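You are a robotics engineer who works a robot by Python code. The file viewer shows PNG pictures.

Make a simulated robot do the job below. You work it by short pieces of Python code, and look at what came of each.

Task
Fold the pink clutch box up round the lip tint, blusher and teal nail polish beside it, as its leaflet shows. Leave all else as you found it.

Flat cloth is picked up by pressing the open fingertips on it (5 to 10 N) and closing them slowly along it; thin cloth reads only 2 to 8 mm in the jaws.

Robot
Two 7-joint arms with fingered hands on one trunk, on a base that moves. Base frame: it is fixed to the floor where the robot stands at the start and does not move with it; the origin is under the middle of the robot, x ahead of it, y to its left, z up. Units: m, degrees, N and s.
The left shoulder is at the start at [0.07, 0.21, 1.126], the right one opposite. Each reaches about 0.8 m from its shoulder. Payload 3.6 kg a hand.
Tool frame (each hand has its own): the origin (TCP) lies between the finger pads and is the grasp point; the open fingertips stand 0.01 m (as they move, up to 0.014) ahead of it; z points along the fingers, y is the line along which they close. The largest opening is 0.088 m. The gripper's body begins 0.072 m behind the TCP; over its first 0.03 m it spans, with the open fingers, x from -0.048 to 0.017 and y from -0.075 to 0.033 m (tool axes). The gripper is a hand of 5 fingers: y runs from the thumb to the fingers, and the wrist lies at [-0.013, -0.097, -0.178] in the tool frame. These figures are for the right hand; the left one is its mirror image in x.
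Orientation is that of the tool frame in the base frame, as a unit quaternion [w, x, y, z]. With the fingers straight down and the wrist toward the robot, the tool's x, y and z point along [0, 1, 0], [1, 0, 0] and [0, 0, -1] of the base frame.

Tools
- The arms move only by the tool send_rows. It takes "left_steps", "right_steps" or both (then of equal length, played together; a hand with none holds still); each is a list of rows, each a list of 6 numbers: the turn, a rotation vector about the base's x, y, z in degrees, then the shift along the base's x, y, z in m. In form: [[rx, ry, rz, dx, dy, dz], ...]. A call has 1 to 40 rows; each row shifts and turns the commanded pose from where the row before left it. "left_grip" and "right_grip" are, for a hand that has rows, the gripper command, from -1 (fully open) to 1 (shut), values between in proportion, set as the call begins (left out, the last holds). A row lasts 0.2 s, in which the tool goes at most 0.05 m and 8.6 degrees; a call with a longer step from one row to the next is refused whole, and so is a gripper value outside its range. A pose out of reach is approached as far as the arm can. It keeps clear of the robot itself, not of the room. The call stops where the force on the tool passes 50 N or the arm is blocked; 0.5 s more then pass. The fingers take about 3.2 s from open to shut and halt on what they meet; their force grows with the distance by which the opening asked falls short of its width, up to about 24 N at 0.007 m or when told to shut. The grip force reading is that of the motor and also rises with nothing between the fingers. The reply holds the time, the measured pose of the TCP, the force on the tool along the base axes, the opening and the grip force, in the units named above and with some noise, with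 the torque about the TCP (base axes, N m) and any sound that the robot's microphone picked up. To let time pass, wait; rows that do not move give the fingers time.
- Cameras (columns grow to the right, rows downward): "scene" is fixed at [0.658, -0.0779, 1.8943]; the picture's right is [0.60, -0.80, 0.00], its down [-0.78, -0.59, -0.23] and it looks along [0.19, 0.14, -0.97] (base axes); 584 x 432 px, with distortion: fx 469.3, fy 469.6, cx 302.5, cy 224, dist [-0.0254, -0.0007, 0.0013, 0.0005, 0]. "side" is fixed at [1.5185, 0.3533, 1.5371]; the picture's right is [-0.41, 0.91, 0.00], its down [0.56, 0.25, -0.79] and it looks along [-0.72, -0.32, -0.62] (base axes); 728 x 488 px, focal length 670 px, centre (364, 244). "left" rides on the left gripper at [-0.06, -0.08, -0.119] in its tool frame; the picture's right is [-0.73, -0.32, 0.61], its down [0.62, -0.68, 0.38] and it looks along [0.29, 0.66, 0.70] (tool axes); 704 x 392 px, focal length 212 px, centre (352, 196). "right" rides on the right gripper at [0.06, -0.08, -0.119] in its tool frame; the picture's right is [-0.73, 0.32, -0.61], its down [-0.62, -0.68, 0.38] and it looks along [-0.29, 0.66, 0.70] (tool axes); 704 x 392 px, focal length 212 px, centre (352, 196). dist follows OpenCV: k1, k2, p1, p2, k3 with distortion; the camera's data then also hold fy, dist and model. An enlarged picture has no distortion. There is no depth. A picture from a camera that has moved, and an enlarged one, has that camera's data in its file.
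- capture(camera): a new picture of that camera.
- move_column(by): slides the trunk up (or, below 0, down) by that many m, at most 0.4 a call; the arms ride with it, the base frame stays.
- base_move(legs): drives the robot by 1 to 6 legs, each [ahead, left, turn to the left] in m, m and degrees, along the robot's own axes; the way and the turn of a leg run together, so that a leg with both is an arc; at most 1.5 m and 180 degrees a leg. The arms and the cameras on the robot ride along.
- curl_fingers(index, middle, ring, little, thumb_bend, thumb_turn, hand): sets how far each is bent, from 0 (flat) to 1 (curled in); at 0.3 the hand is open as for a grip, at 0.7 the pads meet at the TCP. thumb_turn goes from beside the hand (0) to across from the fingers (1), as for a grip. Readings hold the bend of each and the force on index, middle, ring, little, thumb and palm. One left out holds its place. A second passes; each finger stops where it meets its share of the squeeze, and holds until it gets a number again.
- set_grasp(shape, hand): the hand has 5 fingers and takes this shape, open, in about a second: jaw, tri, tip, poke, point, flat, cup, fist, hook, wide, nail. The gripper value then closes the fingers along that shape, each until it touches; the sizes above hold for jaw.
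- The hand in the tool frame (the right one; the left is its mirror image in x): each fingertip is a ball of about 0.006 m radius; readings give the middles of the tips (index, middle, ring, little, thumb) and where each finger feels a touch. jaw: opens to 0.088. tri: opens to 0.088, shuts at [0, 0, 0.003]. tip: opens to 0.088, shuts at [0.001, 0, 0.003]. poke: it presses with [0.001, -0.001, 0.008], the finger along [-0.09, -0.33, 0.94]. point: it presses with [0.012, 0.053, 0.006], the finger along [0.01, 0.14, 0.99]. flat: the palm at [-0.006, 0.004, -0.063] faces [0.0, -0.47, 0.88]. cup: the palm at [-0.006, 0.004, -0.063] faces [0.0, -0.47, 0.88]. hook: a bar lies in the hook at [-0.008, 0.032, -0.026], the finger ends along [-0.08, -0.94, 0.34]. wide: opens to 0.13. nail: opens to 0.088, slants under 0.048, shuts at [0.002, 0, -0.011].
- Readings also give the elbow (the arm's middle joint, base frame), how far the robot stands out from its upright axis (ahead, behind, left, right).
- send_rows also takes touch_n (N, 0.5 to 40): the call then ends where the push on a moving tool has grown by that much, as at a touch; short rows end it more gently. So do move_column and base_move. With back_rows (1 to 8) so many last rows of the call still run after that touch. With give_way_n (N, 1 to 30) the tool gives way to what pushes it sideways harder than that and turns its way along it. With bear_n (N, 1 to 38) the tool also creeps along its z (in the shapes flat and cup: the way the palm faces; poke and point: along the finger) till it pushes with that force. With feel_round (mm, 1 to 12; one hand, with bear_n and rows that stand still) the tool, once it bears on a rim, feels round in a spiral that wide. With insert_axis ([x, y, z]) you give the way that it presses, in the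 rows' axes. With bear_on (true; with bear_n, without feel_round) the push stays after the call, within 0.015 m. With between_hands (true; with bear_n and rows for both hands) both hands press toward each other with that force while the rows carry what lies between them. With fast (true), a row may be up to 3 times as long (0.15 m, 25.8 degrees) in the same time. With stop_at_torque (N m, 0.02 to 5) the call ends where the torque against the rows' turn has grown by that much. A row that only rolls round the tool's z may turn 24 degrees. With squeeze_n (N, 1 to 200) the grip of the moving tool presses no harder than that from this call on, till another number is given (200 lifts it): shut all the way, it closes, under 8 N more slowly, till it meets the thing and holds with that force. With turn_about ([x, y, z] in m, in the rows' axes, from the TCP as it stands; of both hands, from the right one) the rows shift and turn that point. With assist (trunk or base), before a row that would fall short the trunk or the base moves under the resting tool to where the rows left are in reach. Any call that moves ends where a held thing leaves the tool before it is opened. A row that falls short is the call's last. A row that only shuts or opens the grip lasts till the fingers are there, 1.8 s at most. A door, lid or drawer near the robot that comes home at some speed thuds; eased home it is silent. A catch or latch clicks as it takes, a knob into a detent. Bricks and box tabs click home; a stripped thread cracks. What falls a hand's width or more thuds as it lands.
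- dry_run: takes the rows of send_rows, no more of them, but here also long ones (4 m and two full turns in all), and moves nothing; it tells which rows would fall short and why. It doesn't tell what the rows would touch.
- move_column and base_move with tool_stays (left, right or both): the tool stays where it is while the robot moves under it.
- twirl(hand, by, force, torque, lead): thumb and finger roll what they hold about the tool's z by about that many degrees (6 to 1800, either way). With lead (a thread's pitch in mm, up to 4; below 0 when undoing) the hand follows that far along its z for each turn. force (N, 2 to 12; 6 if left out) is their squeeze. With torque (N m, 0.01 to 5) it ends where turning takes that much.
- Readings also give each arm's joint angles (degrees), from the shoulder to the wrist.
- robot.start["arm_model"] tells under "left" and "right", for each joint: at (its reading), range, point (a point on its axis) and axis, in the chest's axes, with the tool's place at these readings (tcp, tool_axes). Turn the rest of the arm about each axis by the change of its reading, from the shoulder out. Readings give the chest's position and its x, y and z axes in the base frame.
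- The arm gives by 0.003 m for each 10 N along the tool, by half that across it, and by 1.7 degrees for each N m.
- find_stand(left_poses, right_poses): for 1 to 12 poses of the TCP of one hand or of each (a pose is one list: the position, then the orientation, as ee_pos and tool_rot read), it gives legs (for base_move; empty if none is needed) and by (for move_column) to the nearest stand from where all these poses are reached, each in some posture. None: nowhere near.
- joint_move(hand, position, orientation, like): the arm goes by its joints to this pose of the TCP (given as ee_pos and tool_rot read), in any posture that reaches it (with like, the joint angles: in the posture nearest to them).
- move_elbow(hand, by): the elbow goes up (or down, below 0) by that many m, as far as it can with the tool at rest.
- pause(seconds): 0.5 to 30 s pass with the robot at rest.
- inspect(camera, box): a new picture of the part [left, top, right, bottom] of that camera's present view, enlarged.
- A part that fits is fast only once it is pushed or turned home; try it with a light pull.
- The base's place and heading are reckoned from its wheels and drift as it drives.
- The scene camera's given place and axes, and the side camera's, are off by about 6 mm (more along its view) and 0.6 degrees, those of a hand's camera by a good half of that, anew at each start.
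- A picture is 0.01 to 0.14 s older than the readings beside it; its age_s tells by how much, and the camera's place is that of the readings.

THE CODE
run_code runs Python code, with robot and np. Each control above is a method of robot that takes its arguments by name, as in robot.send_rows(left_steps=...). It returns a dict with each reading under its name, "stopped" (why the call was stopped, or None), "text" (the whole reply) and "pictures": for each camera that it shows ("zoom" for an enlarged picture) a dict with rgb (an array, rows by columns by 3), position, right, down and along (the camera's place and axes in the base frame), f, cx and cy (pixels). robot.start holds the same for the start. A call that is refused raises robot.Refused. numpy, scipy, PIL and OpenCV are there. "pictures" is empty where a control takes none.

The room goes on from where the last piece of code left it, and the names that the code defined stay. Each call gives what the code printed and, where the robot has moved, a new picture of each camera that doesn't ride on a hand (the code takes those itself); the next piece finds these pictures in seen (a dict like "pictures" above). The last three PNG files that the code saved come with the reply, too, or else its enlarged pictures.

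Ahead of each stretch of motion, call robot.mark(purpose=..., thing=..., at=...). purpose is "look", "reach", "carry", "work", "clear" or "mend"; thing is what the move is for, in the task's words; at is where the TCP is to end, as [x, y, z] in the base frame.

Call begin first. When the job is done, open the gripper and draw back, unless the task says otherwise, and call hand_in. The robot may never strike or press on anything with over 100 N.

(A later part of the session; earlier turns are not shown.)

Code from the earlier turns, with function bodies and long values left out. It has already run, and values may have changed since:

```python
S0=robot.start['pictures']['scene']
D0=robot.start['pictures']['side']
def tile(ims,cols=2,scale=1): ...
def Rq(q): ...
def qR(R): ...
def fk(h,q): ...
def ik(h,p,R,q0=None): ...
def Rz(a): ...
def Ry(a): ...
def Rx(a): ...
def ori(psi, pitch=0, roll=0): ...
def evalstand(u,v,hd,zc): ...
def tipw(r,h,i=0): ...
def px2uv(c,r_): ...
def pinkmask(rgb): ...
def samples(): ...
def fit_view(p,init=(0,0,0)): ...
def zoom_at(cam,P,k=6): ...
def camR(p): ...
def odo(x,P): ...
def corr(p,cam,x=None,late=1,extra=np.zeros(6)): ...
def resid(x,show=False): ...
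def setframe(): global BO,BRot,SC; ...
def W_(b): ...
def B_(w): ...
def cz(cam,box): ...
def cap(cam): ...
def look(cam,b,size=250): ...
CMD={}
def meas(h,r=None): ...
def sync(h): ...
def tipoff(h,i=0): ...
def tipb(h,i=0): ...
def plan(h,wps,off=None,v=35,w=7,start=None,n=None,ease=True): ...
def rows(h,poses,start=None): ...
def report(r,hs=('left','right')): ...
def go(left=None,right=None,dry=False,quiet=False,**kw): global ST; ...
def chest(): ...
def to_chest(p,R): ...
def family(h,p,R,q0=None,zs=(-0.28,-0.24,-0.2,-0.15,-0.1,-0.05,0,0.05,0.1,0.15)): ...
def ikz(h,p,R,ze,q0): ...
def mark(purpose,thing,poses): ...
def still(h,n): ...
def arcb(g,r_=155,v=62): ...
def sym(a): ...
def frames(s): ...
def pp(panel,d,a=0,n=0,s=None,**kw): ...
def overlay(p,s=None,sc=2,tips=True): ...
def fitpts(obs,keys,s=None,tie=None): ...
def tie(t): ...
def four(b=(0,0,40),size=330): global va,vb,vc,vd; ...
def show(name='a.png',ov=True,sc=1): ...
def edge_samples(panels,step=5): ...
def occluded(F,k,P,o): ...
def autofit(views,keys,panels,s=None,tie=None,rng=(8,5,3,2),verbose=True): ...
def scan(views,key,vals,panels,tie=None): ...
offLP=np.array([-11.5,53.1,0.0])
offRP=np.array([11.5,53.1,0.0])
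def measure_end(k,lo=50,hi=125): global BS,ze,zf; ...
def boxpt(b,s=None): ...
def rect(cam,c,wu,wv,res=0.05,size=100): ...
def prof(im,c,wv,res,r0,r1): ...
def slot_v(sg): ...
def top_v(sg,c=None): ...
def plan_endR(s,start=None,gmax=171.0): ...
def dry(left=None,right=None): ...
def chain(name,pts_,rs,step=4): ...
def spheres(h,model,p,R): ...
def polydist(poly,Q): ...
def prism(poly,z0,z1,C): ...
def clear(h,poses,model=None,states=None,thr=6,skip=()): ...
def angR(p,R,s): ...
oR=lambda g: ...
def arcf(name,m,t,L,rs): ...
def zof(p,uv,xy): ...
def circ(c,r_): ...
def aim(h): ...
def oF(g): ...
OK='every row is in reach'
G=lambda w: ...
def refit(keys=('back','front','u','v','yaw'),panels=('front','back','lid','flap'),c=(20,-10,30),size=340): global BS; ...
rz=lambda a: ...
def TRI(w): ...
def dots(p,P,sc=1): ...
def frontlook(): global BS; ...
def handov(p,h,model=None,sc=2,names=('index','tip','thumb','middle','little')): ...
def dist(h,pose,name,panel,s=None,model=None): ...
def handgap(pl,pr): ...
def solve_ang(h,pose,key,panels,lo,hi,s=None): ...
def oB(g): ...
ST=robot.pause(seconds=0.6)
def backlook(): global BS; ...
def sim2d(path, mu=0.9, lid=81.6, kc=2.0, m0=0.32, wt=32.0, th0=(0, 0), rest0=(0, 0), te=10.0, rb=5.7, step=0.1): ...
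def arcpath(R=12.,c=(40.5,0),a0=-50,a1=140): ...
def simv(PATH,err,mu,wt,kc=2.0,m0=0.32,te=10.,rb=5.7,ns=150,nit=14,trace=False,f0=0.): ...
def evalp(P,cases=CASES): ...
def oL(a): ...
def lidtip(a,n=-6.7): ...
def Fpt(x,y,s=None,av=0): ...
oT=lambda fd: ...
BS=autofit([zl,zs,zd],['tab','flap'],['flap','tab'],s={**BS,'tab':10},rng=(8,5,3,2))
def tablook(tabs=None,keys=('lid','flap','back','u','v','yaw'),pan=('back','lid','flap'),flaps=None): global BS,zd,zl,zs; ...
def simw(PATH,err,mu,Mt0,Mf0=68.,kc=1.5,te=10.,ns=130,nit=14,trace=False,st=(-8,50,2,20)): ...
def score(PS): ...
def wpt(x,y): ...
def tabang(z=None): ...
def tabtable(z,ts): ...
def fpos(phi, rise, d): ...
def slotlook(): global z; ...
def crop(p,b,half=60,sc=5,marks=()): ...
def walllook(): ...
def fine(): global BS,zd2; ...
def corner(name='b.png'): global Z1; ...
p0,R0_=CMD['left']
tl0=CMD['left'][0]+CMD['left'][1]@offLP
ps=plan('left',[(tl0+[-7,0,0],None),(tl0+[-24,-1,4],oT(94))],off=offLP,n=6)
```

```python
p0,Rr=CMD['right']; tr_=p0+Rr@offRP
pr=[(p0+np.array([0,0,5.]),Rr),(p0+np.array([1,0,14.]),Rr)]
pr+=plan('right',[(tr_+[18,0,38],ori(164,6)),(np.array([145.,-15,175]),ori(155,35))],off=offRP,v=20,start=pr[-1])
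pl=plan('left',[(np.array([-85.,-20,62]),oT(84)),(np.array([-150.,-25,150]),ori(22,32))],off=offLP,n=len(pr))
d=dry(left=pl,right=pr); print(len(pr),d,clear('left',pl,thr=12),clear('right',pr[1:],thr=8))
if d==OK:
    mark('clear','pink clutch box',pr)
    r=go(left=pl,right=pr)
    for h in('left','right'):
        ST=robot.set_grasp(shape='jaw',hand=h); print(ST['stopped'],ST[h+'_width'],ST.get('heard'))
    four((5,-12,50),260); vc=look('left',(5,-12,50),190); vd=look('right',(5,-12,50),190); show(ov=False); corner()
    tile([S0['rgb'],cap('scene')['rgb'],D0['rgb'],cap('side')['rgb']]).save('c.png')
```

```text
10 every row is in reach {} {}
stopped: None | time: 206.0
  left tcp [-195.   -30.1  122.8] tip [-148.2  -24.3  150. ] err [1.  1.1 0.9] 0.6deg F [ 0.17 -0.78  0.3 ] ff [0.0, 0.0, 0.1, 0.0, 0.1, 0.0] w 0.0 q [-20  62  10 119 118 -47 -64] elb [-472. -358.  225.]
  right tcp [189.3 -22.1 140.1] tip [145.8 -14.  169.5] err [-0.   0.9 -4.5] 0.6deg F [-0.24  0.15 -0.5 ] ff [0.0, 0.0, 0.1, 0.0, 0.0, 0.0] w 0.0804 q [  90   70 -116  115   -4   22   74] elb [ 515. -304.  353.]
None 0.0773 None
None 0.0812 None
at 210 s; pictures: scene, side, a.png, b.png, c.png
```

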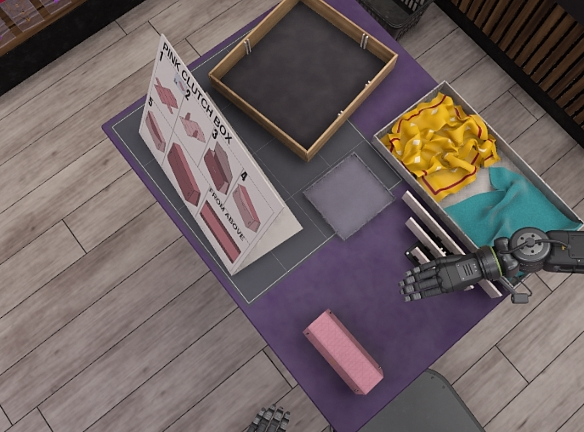

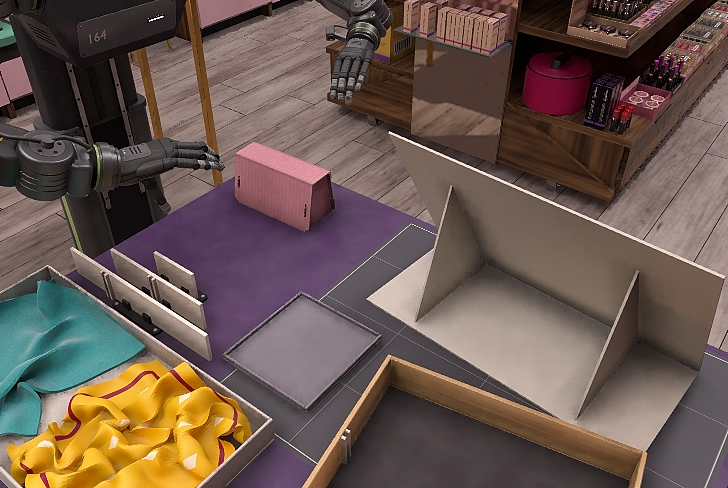

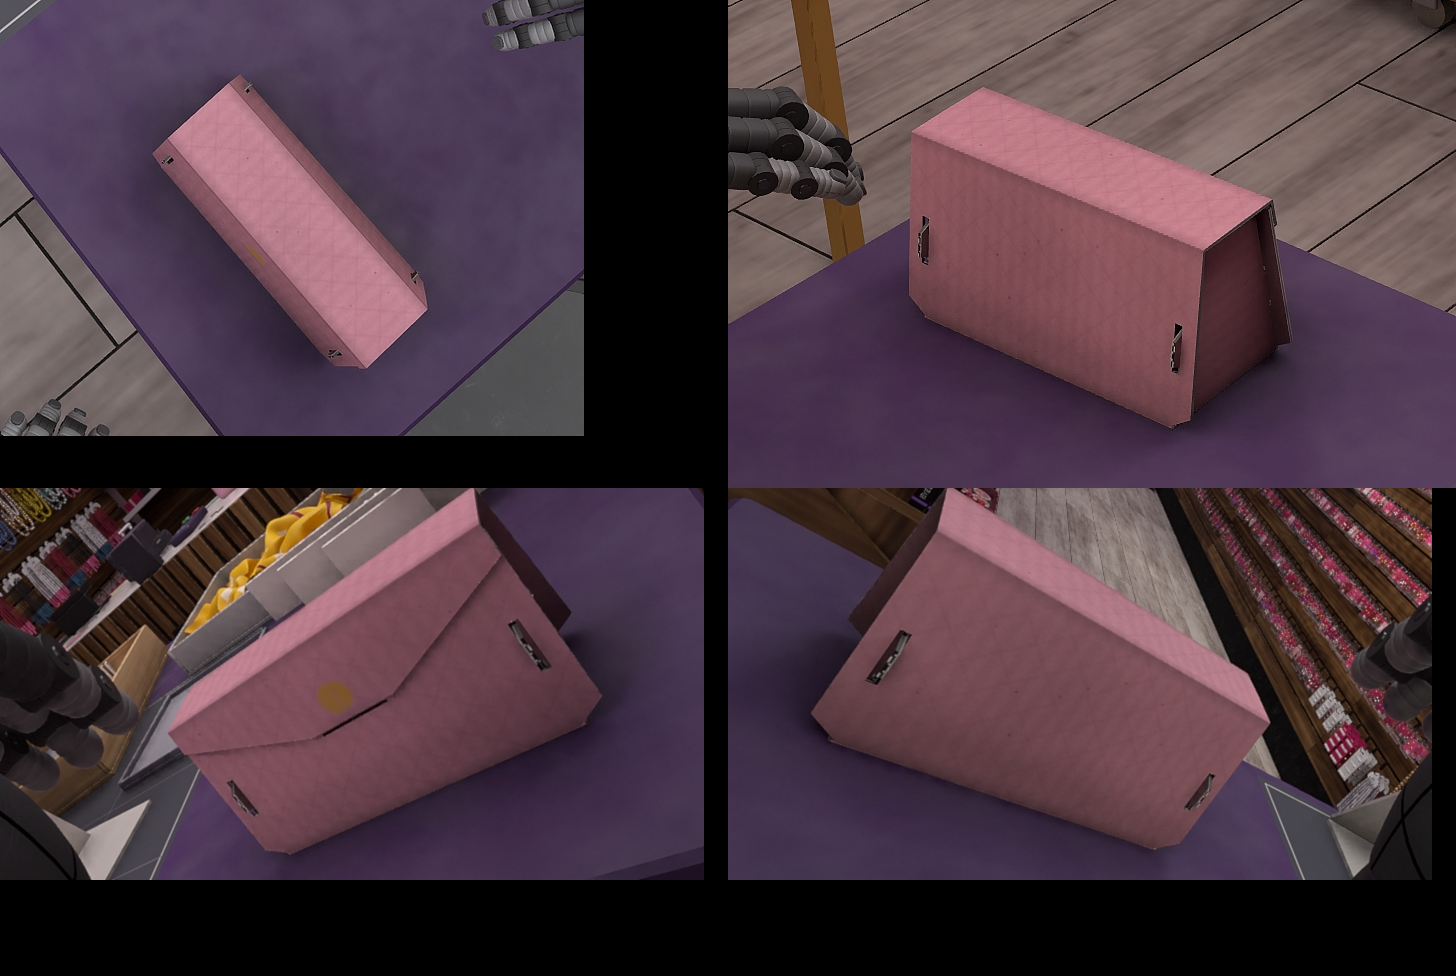

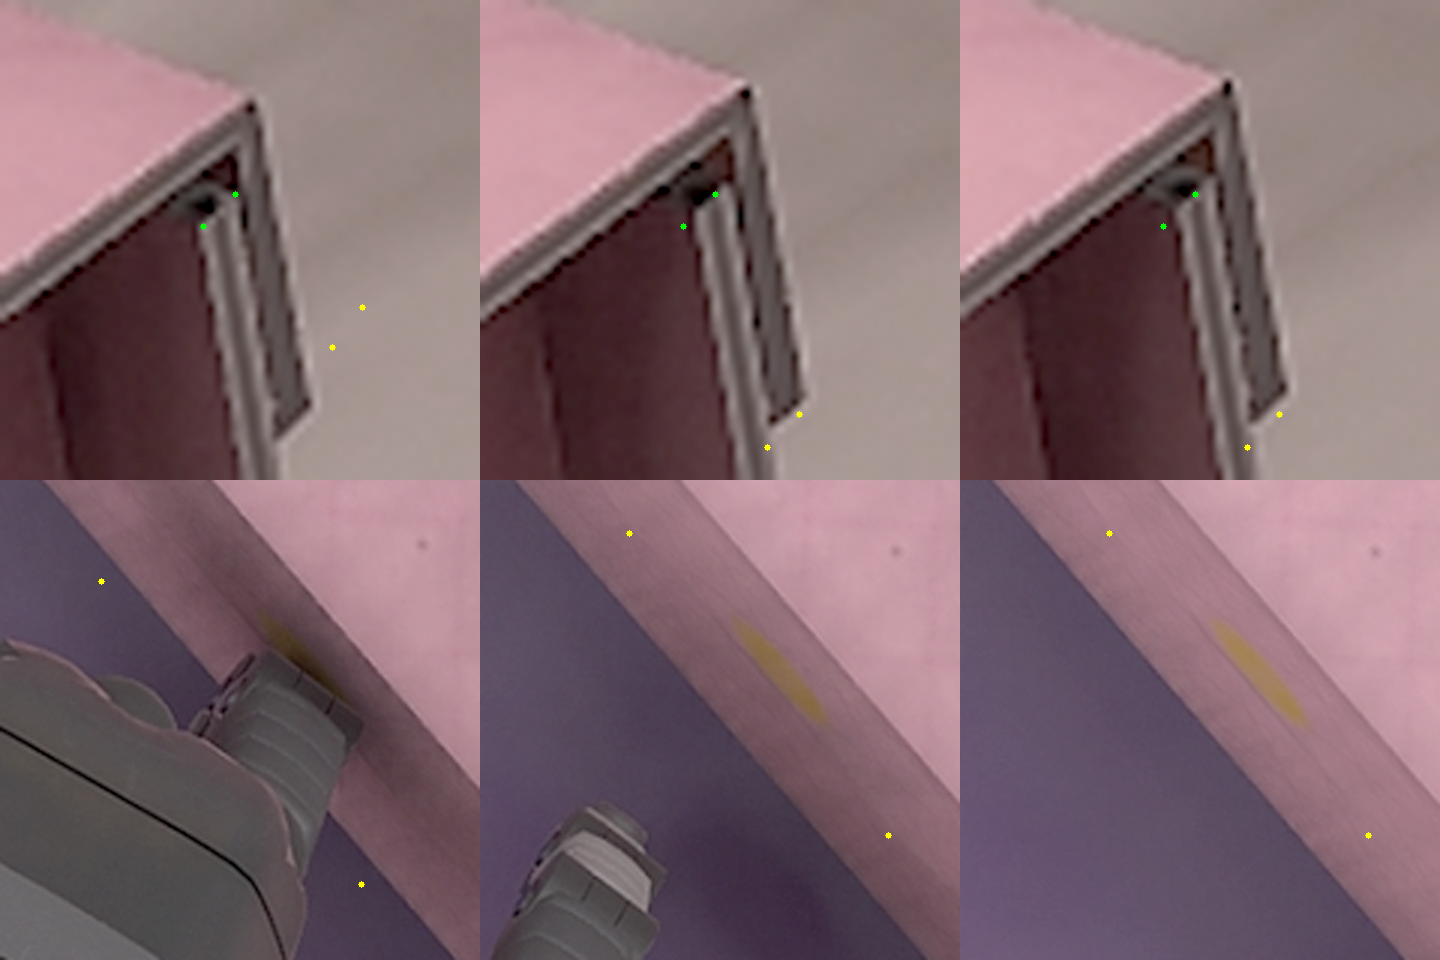

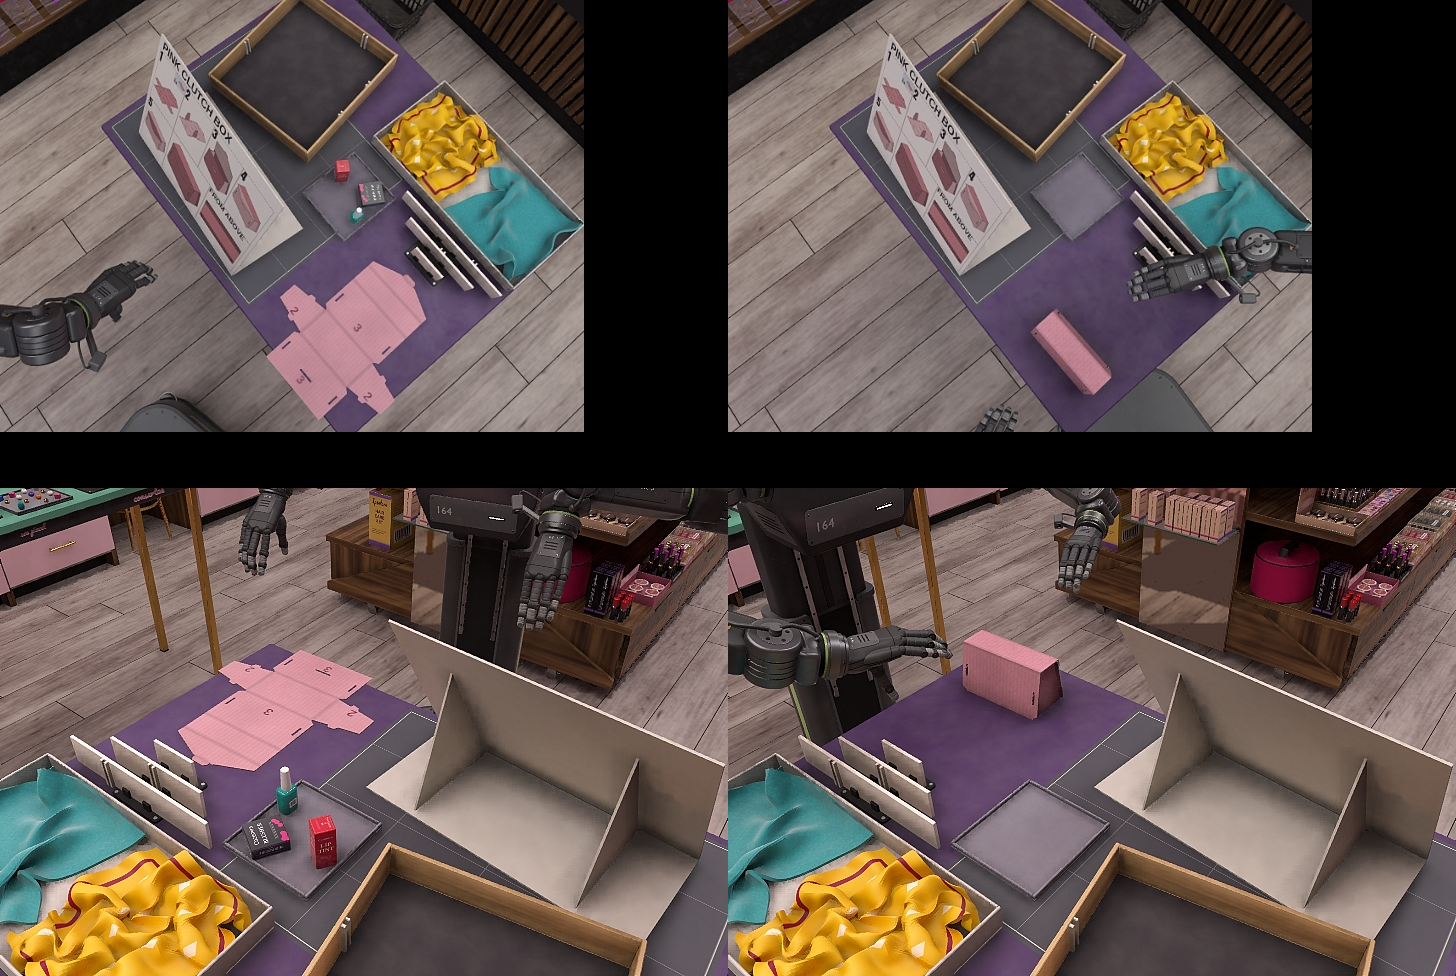

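Request:
hand_in()

```text
Handed in.
```

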